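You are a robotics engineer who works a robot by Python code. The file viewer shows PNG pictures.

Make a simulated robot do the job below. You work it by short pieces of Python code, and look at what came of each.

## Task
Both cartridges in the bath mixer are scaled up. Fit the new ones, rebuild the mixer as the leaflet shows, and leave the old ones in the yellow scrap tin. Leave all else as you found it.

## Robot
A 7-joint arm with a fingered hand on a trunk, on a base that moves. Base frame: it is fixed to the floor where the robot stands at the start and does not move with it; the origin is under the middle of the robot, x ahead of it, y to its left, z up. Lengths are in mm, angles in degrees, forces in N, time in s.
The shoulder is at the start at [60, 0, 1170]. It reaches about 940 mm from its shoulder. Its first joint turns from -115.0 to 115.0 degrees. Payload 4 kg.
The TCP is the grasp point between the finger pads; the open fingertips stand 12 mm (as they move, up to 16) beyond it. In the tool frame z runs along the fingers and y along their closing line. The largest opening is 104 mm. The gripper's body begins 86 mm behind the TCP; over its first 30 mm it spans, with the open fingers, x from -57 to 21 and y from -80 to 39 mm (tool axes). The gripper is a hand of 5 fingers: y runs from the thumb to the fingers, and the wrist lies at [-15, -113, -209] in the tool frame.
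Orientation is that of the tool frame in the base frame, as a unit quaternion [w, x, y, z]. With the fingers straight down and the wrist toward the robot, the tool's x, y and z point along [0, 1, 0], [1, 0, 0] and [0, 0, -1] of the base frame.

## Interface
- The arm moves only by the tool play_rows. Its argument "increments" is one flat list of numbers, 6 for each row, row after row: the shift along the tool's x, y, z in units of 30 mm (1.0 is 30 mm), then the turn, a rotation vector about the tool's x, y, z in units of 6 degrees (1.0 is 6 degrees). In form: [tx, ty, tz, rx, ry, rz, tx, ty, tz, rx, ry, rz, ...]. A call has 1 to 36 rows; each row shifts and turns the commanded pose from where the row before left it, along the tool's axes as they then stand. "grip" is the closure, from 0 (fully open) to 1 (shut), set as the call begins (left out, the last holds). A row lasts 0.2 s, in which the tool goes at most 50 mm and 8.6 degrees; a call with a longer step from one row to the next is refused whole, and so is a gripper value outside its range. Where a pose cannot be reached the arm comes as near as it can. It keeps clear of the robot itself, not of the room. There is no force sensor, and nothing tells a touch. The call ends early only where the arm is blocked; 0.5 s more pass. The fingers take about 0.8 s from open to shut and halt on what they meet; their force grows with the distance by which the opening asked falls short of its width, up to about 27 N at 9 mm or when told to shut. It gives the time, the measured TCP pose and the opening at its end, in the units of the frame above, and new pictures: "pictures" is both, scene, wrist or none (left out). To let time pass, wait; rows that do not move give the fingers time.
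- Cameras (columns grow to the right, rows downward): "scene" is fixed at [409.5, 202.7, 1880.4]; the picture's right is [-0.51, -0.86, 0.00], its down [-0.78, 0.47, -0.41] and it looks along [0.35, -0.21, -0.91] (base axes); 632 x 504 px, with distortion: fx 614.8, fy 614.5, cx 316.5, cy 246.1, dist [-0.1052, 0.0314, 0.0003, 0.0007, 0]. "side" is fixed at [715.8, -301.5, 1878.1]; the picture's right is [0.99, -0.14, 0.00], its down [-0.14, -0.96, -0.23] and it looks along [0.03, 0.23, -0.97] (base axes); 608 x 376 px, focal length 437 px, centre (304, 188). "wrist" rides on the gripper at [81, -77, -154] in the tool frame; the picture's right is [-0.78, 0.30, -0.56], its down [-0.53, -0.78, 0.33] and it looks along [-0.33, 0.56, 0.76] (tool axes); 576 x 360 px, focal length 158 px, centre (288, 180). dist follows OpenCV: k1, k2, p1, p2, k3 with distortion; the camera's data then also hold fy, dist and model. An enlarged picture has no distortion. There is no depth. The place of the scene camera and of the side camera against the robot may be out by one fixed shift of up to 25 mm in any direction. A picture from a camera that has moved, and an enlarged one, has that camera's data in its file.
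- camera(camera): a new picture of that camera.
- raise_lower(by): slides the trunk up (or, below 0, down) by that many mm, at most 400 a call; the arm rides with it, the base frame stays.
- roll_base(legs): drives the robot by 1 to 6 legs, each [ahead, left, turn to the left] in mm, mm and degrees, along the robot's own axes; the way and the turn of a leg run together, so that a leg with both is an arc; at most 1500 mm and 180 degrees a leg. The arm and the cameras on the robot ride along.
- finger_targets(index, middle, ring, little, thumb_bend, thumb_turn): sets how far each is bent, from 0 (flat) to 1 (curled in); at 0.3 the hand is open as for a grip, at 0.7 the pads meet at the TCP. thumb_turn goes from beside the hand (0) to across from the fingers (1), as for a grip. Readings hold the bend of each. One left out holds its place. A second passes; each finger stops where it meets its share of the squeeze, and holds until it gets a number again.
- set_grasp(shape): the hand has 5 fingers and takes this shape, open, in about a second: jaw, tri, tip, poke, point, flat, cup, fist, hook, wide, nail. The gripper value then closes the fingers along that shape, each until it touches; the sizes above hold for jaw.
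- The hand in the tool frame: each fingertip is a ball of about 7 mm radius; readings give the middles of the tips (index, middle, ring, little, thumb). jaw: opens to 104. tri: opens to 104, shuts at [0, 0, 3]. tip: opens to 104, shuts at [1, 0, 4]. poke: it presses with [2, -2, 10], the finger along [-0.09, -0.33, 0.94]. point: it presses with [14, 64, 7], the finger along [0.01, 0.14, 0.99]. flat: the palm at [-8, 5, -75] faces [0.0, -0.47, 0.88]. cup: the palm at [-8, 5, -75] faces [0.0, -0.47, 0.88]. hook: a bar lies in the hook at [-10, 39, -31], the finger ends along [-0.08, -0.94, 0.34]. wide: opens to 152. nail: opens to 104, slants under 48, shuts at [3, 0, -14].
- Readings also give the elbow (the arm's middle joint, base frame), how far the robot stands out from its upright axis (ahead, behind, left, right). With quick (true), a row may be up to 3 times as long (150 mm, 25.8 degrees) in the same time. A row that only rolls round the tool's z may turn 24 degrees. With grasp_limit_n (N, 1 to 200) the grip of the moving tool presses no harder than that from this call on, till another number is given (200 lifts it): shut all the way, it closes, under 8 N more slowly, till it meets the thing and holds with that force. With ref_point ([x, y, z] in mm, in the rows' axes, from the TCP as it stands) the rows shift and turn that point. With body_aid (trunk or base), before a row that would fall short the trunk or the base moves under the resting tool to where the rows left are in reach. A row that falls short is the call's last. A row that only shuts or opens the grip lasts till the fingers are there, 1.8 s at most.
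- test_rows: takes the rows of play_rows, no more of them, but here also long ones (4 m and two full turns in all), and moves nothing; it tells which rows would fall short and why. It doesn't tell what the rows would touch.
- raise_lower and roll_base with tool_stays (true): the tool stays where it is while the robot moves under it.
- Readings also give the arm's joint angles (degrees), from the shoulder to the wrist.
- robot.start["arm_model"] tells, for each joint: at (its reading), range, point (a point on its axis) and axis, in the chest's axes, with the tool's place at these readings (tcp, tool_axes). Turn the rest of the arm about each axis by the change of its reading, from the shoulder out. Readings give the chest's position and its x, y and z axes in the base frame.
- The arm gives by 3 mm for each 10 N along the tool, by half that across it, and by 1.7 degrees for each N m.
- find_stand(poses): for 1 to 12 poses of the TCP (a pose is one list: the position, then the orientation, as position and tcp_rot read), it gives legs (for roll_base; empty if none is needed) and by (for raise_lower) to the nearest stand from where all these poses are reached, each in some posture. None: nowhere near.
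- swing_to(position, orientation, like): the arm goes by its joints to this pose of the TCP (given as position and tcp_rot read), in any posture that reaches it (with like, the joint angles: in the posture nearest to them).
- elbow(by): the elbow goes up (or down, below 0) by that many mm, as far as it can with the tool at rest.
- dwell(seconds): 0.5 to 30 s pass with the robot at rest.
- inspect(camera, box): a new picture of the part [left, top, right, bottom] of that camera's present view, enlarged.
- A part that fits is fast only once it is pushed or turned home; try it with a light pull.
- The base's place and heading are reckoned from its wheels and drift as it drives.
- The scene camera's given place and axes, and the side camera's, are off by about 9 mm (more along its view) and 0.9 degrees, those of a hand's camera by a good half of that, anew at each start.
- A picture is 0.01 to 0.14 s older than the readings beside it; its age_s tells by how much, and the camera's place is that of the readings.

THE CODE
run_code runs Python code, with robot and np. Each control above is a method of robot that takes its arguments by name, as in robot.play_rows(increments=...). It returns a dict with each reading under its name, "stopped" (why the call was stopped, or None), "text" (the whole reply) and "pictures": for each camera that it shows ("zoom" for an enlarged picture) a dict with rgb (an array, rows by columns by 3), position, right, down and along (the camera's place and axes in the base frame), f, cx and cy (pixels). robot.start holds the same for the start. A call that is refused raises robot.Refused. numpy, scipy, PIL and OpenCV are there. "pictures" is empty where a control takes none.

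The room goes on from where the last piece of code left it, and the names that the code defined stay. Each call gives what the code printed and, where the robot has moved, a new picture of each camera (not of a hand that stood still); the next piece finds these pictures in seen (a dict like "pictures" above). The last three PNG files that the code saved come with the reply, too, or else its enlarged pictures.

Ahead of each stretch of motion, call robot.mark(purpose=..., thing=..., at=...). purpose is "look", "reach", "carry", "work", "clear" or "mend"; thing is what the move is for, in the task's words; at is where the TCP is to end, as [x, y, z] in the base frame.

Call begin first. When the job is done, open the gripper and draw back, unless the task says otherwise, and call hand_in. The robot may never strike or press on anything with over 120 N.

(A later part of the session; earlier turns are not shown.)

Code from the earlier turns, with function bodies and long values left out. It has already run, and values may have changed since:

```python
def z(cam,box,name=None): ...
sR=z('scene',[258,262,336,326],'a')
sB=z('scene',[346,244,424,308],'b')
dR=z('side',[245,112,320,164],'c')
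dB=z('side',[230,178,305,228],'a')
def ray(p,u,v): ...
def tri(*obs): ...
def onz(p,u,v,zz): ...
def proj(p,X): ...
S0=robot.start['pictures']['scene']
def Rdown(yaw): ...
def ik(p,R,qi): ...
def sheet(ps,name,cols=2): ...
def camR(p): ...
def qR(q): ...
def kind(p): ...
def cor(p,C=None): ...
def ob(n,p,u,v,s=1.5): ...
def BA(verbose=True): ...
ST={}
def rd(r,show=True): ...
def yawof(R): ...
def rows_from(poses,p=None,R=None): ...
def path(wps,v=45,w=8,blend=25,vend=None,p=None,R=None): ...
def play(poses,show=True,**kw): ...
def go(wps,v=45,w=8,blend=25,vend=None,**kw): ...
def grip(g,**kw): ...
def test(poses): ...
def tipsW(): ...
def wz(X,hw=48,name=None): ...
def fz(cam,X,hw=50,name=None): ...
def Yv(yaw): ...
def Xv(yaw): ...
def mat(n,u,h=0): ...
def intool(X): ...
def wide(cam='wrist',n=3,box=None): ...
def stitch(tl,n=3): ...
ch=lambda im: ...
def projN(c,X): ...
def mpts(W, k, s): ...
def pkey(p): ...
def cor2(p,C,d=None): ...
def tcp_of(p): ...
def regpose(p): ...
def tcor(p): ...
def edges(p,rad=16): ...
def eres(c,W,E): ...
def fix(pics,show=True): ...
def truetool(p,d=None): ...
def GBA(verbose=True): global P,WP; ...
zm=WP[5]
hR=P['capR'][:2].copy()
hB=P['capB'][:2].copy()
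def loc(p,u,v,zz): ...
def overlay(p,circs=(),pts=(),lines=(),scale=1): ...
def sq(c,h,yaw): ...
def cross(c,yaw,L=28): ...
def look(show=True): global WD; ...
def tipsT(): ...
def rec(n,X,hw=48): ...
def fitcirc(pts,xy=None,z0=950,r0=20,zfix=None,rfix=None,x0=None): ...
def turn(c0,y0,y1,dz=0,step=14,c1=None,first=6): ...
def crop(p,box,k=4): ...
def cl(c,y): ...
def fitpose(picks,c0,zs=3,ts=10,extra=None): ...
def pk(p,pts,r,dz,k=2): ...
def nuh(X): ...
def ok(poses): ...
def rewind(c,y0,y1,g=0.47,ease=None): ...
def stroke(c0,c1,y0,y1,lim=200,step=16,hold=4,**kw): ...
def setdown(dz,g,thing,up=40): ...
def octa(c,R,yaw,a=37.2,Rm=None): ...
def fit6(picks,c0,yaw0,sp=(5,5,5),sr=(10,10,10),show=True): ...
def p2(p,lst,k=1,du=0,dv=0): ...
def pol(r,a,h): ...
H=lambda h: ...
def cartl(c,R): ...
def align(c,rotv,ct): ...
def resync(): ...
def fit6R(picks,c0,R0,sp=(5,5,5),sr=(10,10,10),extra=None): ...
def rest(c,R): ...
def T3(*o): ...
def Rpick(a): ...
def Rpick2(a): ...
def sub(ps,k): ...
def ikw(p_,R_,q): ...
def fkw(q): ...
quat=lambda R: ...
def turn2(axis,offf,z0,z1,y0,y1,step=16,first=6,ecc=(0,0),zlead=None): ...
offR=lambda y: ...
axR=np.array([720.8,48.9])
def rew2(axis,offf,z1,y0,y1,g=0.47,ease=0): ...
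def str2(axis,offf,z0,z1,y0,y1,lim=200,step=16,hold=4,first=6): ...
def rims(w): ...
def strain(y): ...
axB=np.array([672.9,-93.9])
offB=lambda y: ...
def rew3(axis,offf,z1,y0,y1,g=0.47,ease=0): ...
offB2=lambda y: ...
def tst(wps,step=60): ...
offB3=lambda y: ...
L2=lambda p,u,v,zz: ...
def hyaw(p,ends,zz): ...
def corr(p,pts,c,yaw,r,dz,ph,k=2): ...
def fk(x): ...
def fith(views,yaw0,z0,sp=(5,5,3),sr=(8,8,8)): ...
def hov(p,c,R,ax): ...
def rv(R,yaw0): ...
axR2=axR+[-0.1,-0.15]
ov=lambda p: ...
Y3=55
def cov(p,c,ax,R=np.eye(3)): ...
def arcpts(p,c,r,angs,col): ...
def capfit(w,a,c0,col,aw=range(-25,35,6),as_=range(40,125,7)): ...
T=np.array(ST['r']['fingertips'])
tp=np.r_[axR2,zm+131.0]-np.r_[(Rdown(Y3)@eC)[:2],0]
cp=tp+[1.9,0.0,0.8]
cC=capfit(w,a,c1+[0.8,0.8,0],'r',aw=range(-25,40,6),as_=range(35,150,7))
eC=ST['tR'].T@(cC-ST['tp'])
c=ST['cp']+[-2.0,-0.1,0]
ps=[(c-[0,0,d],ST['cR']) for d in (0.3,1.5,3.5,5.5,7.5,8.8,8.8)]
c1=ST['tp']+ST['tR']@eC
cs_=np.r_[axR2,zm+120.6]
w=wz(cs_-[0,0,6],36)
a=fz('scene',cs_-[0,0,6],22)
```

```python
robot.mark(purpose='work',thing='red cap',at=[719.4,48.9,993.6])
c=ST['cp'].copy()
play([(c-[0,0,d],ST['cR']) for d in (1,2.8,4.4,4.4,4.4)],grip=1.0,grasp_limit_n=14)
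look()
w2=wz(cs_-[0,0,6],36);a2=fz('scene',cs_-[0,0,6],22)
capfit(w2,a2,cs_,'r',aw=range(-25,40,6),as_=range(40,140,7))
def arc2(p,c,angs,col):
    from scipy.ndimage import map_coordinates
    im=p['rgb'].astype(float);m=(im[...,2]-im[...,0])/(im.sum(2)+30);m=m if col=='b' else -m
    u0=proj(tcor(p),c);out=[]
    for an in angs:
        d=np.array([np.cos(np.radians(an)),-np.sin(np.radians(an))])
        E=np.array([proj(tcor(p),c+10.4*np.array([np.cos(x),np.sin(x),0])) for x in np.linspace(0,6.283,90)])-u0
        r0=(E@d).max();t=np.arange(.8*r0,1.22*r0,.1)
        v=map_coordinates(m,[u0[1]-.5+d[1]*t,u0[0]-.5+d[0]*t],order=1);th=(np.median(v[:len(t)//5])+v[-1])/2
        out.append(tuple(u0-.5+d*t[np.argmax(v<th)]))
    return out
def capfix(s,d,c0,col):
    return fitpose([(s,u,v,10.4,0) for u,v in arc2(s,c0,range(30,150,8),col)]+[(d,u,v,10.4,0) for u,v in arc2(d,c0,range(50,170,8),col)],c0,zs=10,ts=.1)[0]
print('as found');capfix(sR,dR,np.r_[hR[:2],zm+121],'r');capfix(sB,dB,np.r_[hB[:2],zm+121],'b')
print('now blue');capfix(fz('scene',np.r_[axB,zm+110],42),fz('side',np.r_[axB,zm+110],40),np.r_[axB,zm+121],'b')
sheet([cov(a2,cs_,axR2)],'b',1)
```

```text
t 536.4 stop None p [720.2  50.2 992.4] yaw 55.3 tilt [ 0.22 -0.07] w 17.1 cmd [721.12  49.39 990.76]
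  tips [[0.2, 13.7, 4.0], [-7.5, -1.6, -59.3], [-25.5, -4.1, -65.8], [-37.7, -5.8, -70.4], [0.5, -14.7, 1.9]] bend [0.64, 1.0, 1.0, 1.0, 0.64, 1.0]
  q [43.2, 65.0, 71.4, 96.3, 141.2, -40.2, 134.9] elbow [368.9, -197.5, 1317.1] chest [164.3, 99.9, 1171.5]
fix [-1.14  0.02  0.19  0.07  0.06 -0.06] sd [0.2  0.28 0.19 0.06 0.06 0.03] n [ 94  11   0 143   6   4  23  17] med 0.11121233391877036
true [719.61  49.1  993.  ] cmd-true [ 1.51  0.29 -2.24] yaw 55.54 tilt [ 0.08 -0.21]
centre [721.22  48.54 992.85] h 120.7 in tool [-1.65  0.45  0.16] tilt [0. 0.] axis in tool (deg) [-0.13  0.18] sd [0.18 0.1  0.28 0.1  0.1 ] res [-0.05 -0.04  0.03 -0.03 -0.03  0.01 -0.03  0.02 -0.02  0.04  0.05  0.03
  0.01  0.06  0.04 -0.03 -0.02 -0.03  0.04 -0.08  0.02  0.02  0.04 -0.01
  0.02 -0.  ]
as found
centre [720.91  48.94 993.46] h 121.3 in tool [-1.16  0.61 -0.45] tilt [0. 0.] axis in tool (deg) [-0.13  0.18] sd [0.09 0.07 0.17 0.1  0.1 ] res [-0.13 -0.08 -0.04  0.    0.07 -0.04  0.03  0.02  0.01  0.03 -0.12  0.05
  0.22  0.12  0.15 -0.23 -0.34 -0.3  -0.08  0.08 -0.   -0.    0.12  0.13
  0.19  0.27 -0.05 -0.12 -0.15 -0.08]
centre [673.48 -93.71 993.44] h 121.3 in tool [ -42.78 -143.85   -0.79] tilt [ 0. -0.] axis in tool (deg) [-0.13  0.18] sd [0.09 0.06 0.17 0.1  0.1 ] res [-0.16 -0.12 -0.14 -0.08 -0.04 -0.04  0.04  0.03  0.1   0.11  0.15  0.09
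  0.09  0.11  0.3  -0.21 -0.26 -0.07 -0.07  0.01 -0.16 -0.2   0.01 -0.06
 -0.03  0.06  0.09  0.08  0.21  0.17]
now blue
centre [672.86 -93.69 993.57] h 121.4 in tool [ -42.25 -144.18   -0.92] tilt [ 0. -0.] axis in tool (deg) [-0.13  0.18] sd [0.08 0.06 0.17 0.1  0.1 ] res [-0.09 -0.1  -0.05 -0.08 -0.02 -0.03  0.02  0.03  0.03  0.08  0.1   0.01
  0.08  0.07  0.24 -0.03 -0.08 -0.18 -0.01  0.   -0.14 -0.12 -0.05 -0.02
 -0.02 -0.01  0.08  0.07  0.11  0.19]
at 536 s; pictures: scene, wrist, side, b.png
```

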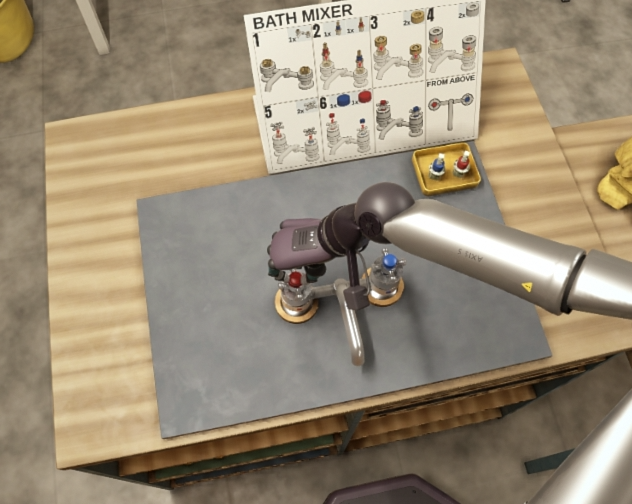

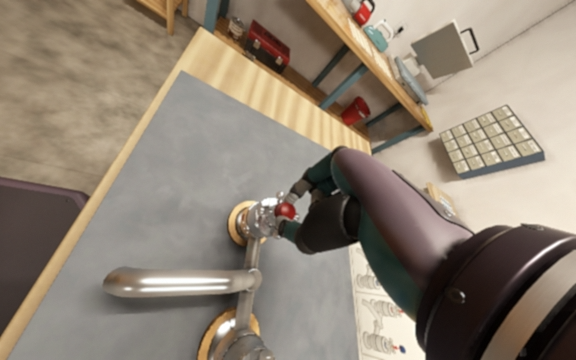

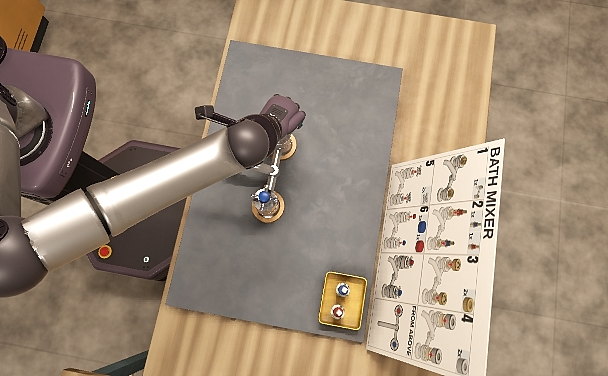

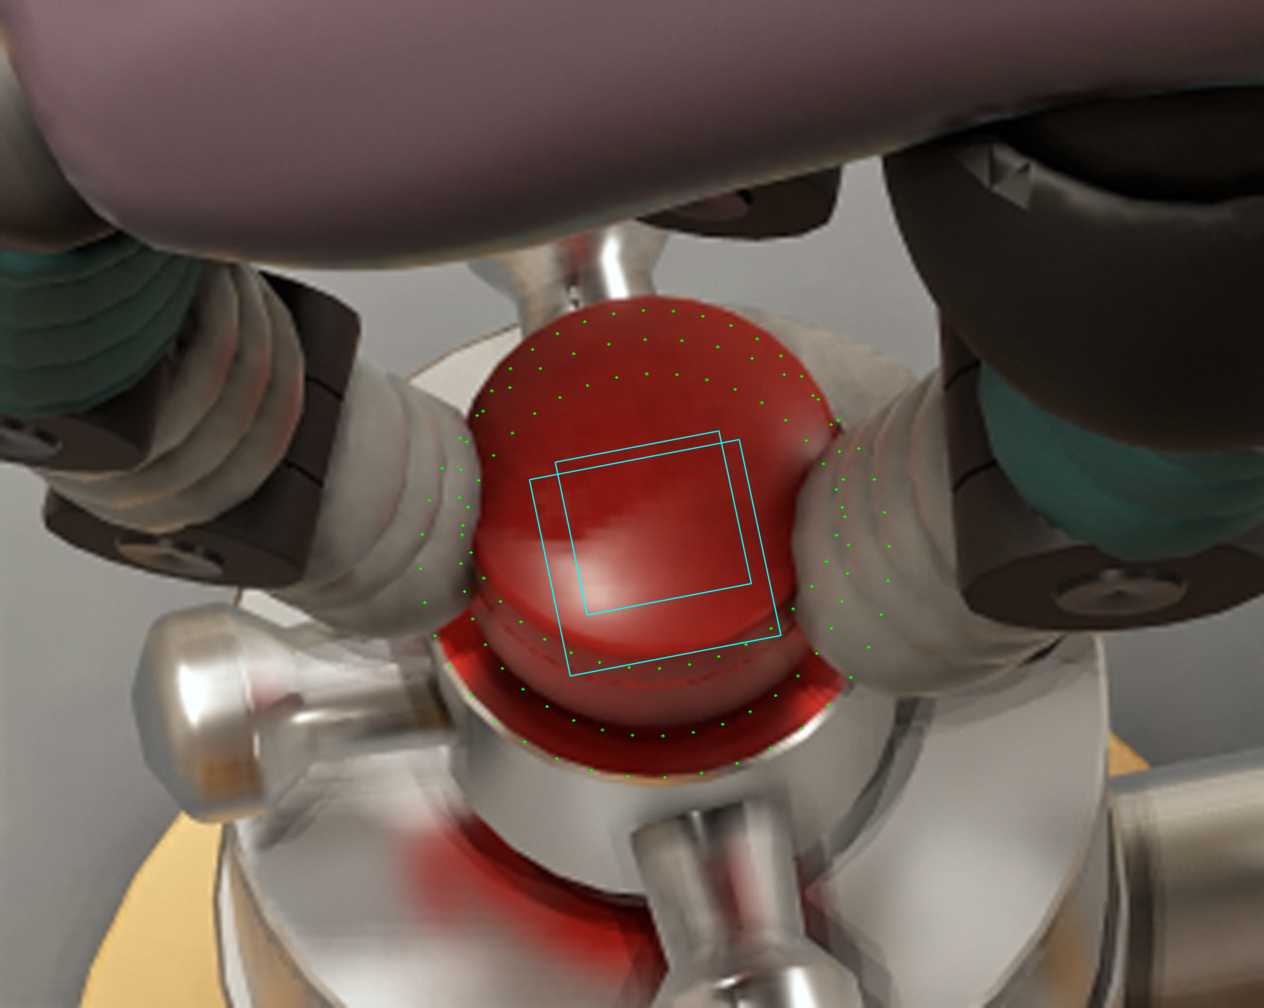

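```python
fin=np.array([560.,-110,1130])
robot.mark(purpose='clear',thing='red cap',at=fin.tolist())
c=ST['cp']+[0,0,3.2]
play([(c,ST['cR'])]*3,grip=0.55,show=False)
ps=path([([c[0],c[1],1060],None),(fin,None)],v=42,w=8,blend=35)
ok(ps);play(ps,grip=0.0)
aR=fz('scene',np.r_[axR,zm+85],42);bR=fz('side',np.r_[axR,zm+85],40);aB=fz('scene',np.r_[axB,zm+85],42);bB=fz('side',np.r_[axB,zm+85],40)
capfix(aR,bR,np.r_[axR,zm+121],'r');capfix(aB,bB,np.r_[axB,zm+121],'b')
sheet([aR,sR,aB,sB],'a',2)
tin=mat(200,-326,15)
sheet([fz('scene',tin,50),fz('side',tin,50),bR,bB],'b',2)
s=robot.camera(camera='scene')['pictures']['scene']
sheet([s,S0],'c',2)
```

```text
t 540.9 stop None p [ 559.2 -109.4 1127.8] yaw 55.3 tilt [0.03 0.11] w 98.8 cmd [ 560. -110. 1130.]
  tips [[-0.6, 58.0, 2.0], [-8.8, -2.9, -47.2], [-25.3, -7.0, -54.9], [-35.4, -8.0, -61.6], [0.1, -59.8, 2.1]] bend [0.3, 0.93, 0.95, 0.96, 0.33, 0.97]
  q [82.9, 64.5, 98.9, 101.5, 147.1, -71.0, 123.1] elbow [154.2, -228.6, 1319.7] chest [163.8, 99.5, 1169.1]
centre [720.79  48.78 993.59] h 121.4 in tool [-1.15  0.4  -0.58] tilt [0. 0.] axis in tool (deg) [-0.13  0.18] sd [0.09 0.07 0.17 0.1  0.1 ] res [-0.08 -0.03 -0.04  0.02  0.04  0.03  0.02  0.03 -0.02  0.   -0.14  0.01
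  0.16  0.06  0.11 -0.14 -0.16 -0.33 -0.18  0.15  0.09  0.03  0.05  0.05
  0.13  0.15  0.22 -0.   -0.25 -0.24]
centre [672.82 -93.71 993.62] h 121.5 in tool [ -42.23 -144.22   -0.97] tilt [ 0. -0.] axis in tool (deg) [-0.13  0.18] sd [0.08 0.06 0.17 0.1  0.1 ] res [-0.12 -0.11 -0.08 -0.08 -0.01 -0.02  0.01  0.05  0.04  0.11  0.13  0.01
  0.06  0.06  0.27 -0.19 -0.11 -0.14  0.06  0.07 -0.06 -0.21 -0.08 -0.06
 -0.   -0.    0.06  0.12  0.08  0.18]
at 541 s; pictures: scene, wrist, side, a.png, b.png, c.png
```

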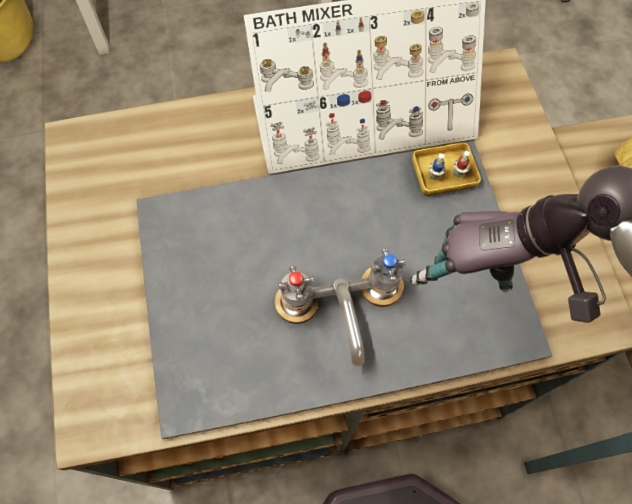

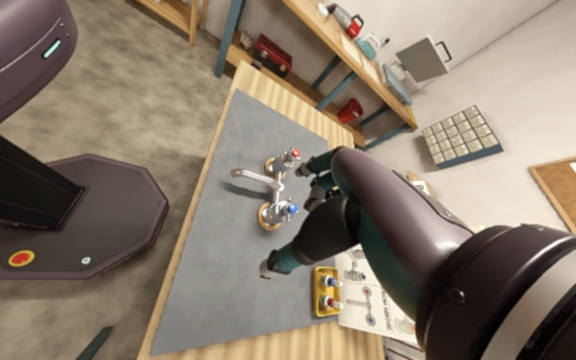

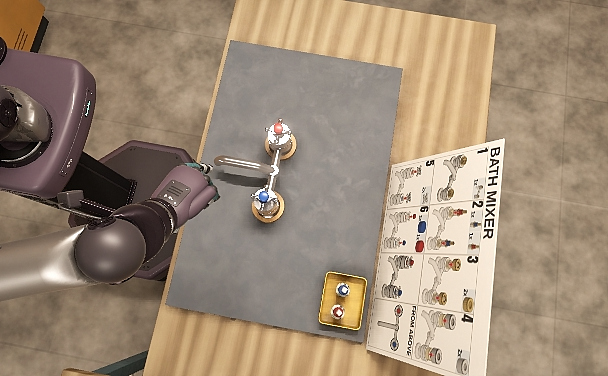

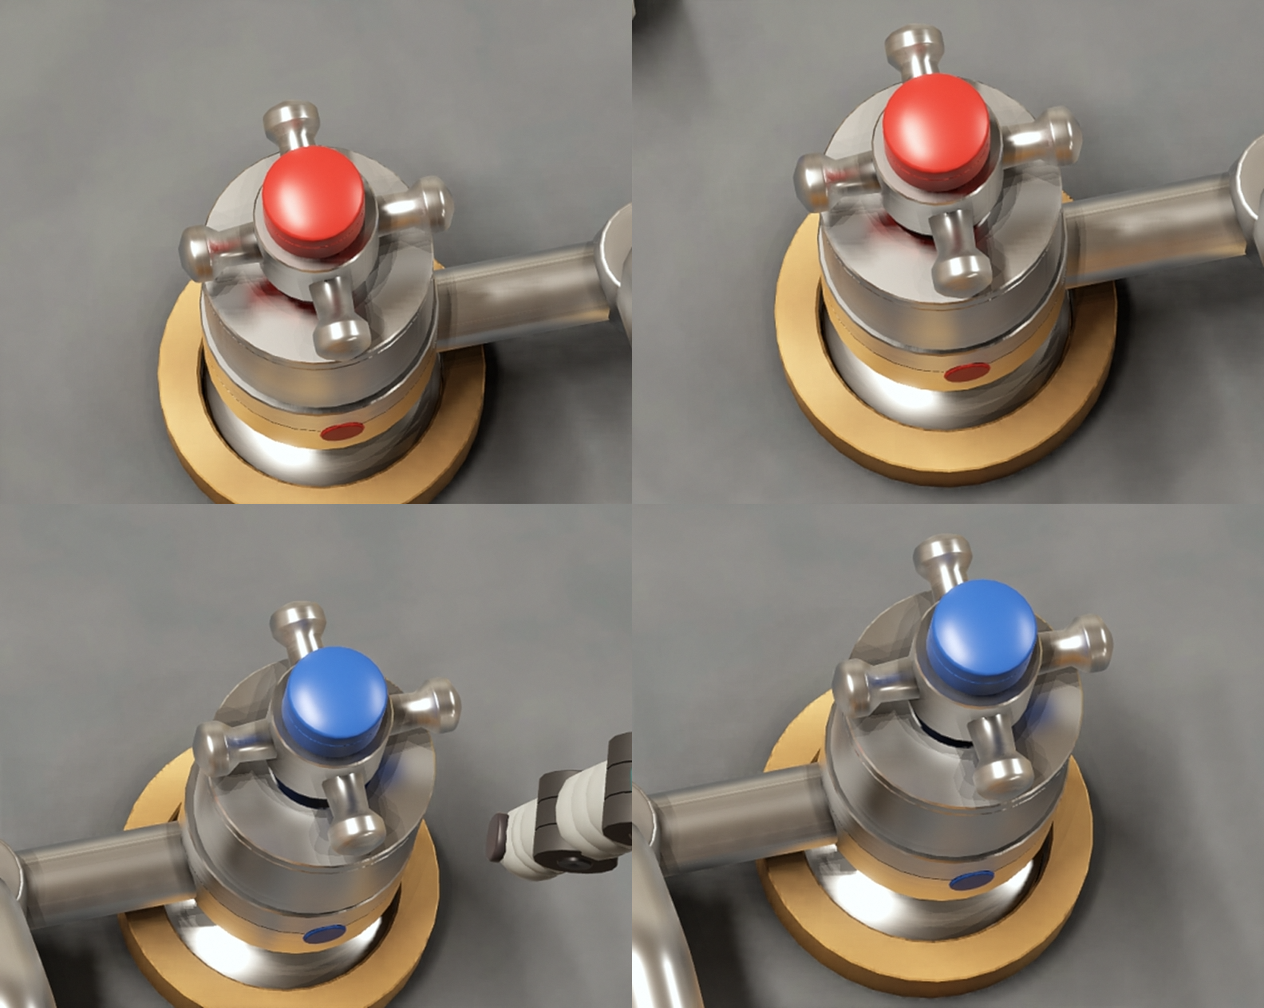

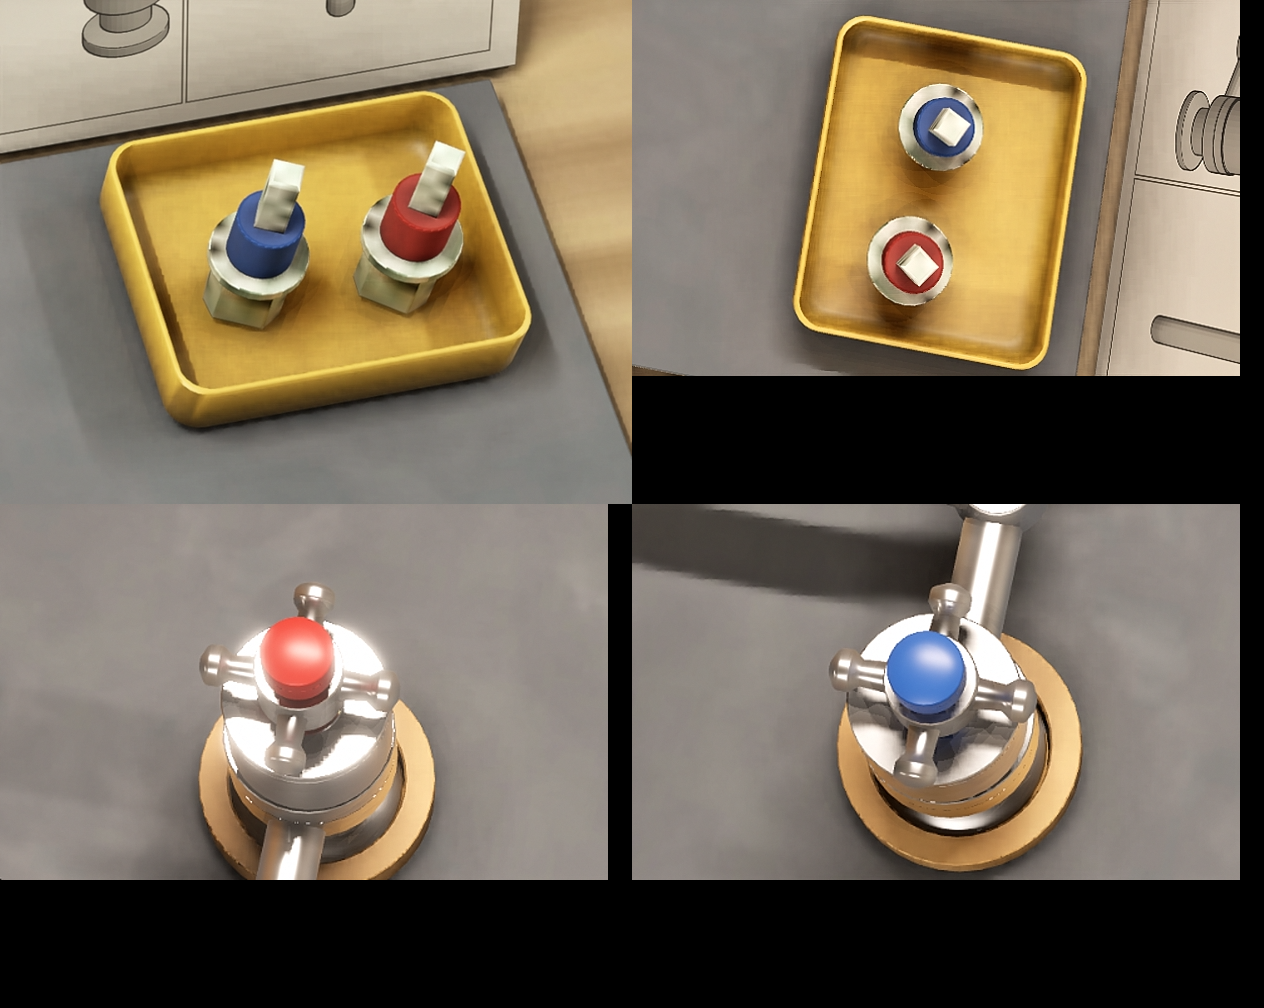

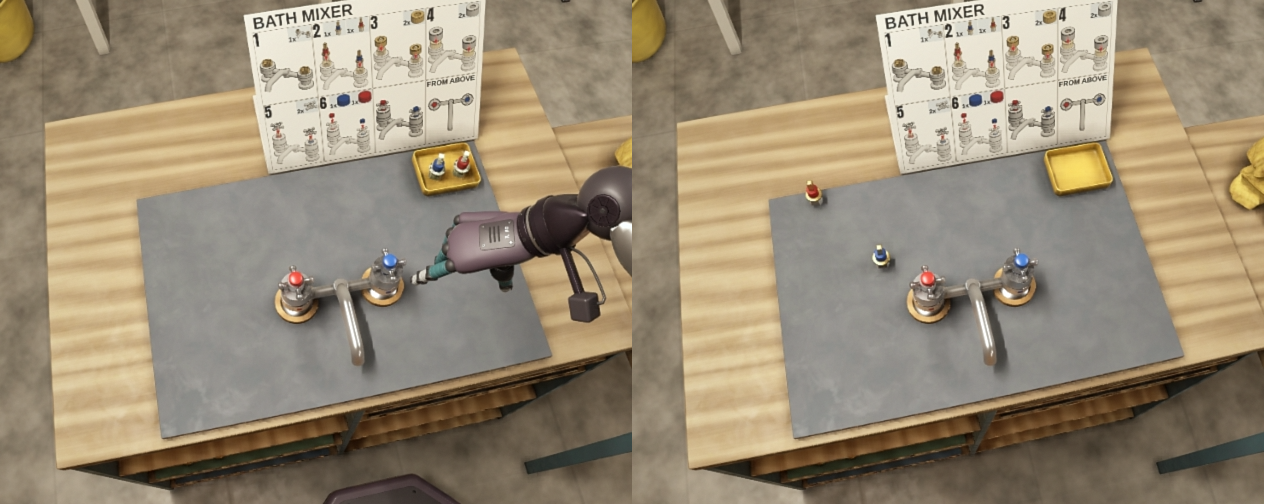

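Request:
hand_in()

```text
Handed in.
```

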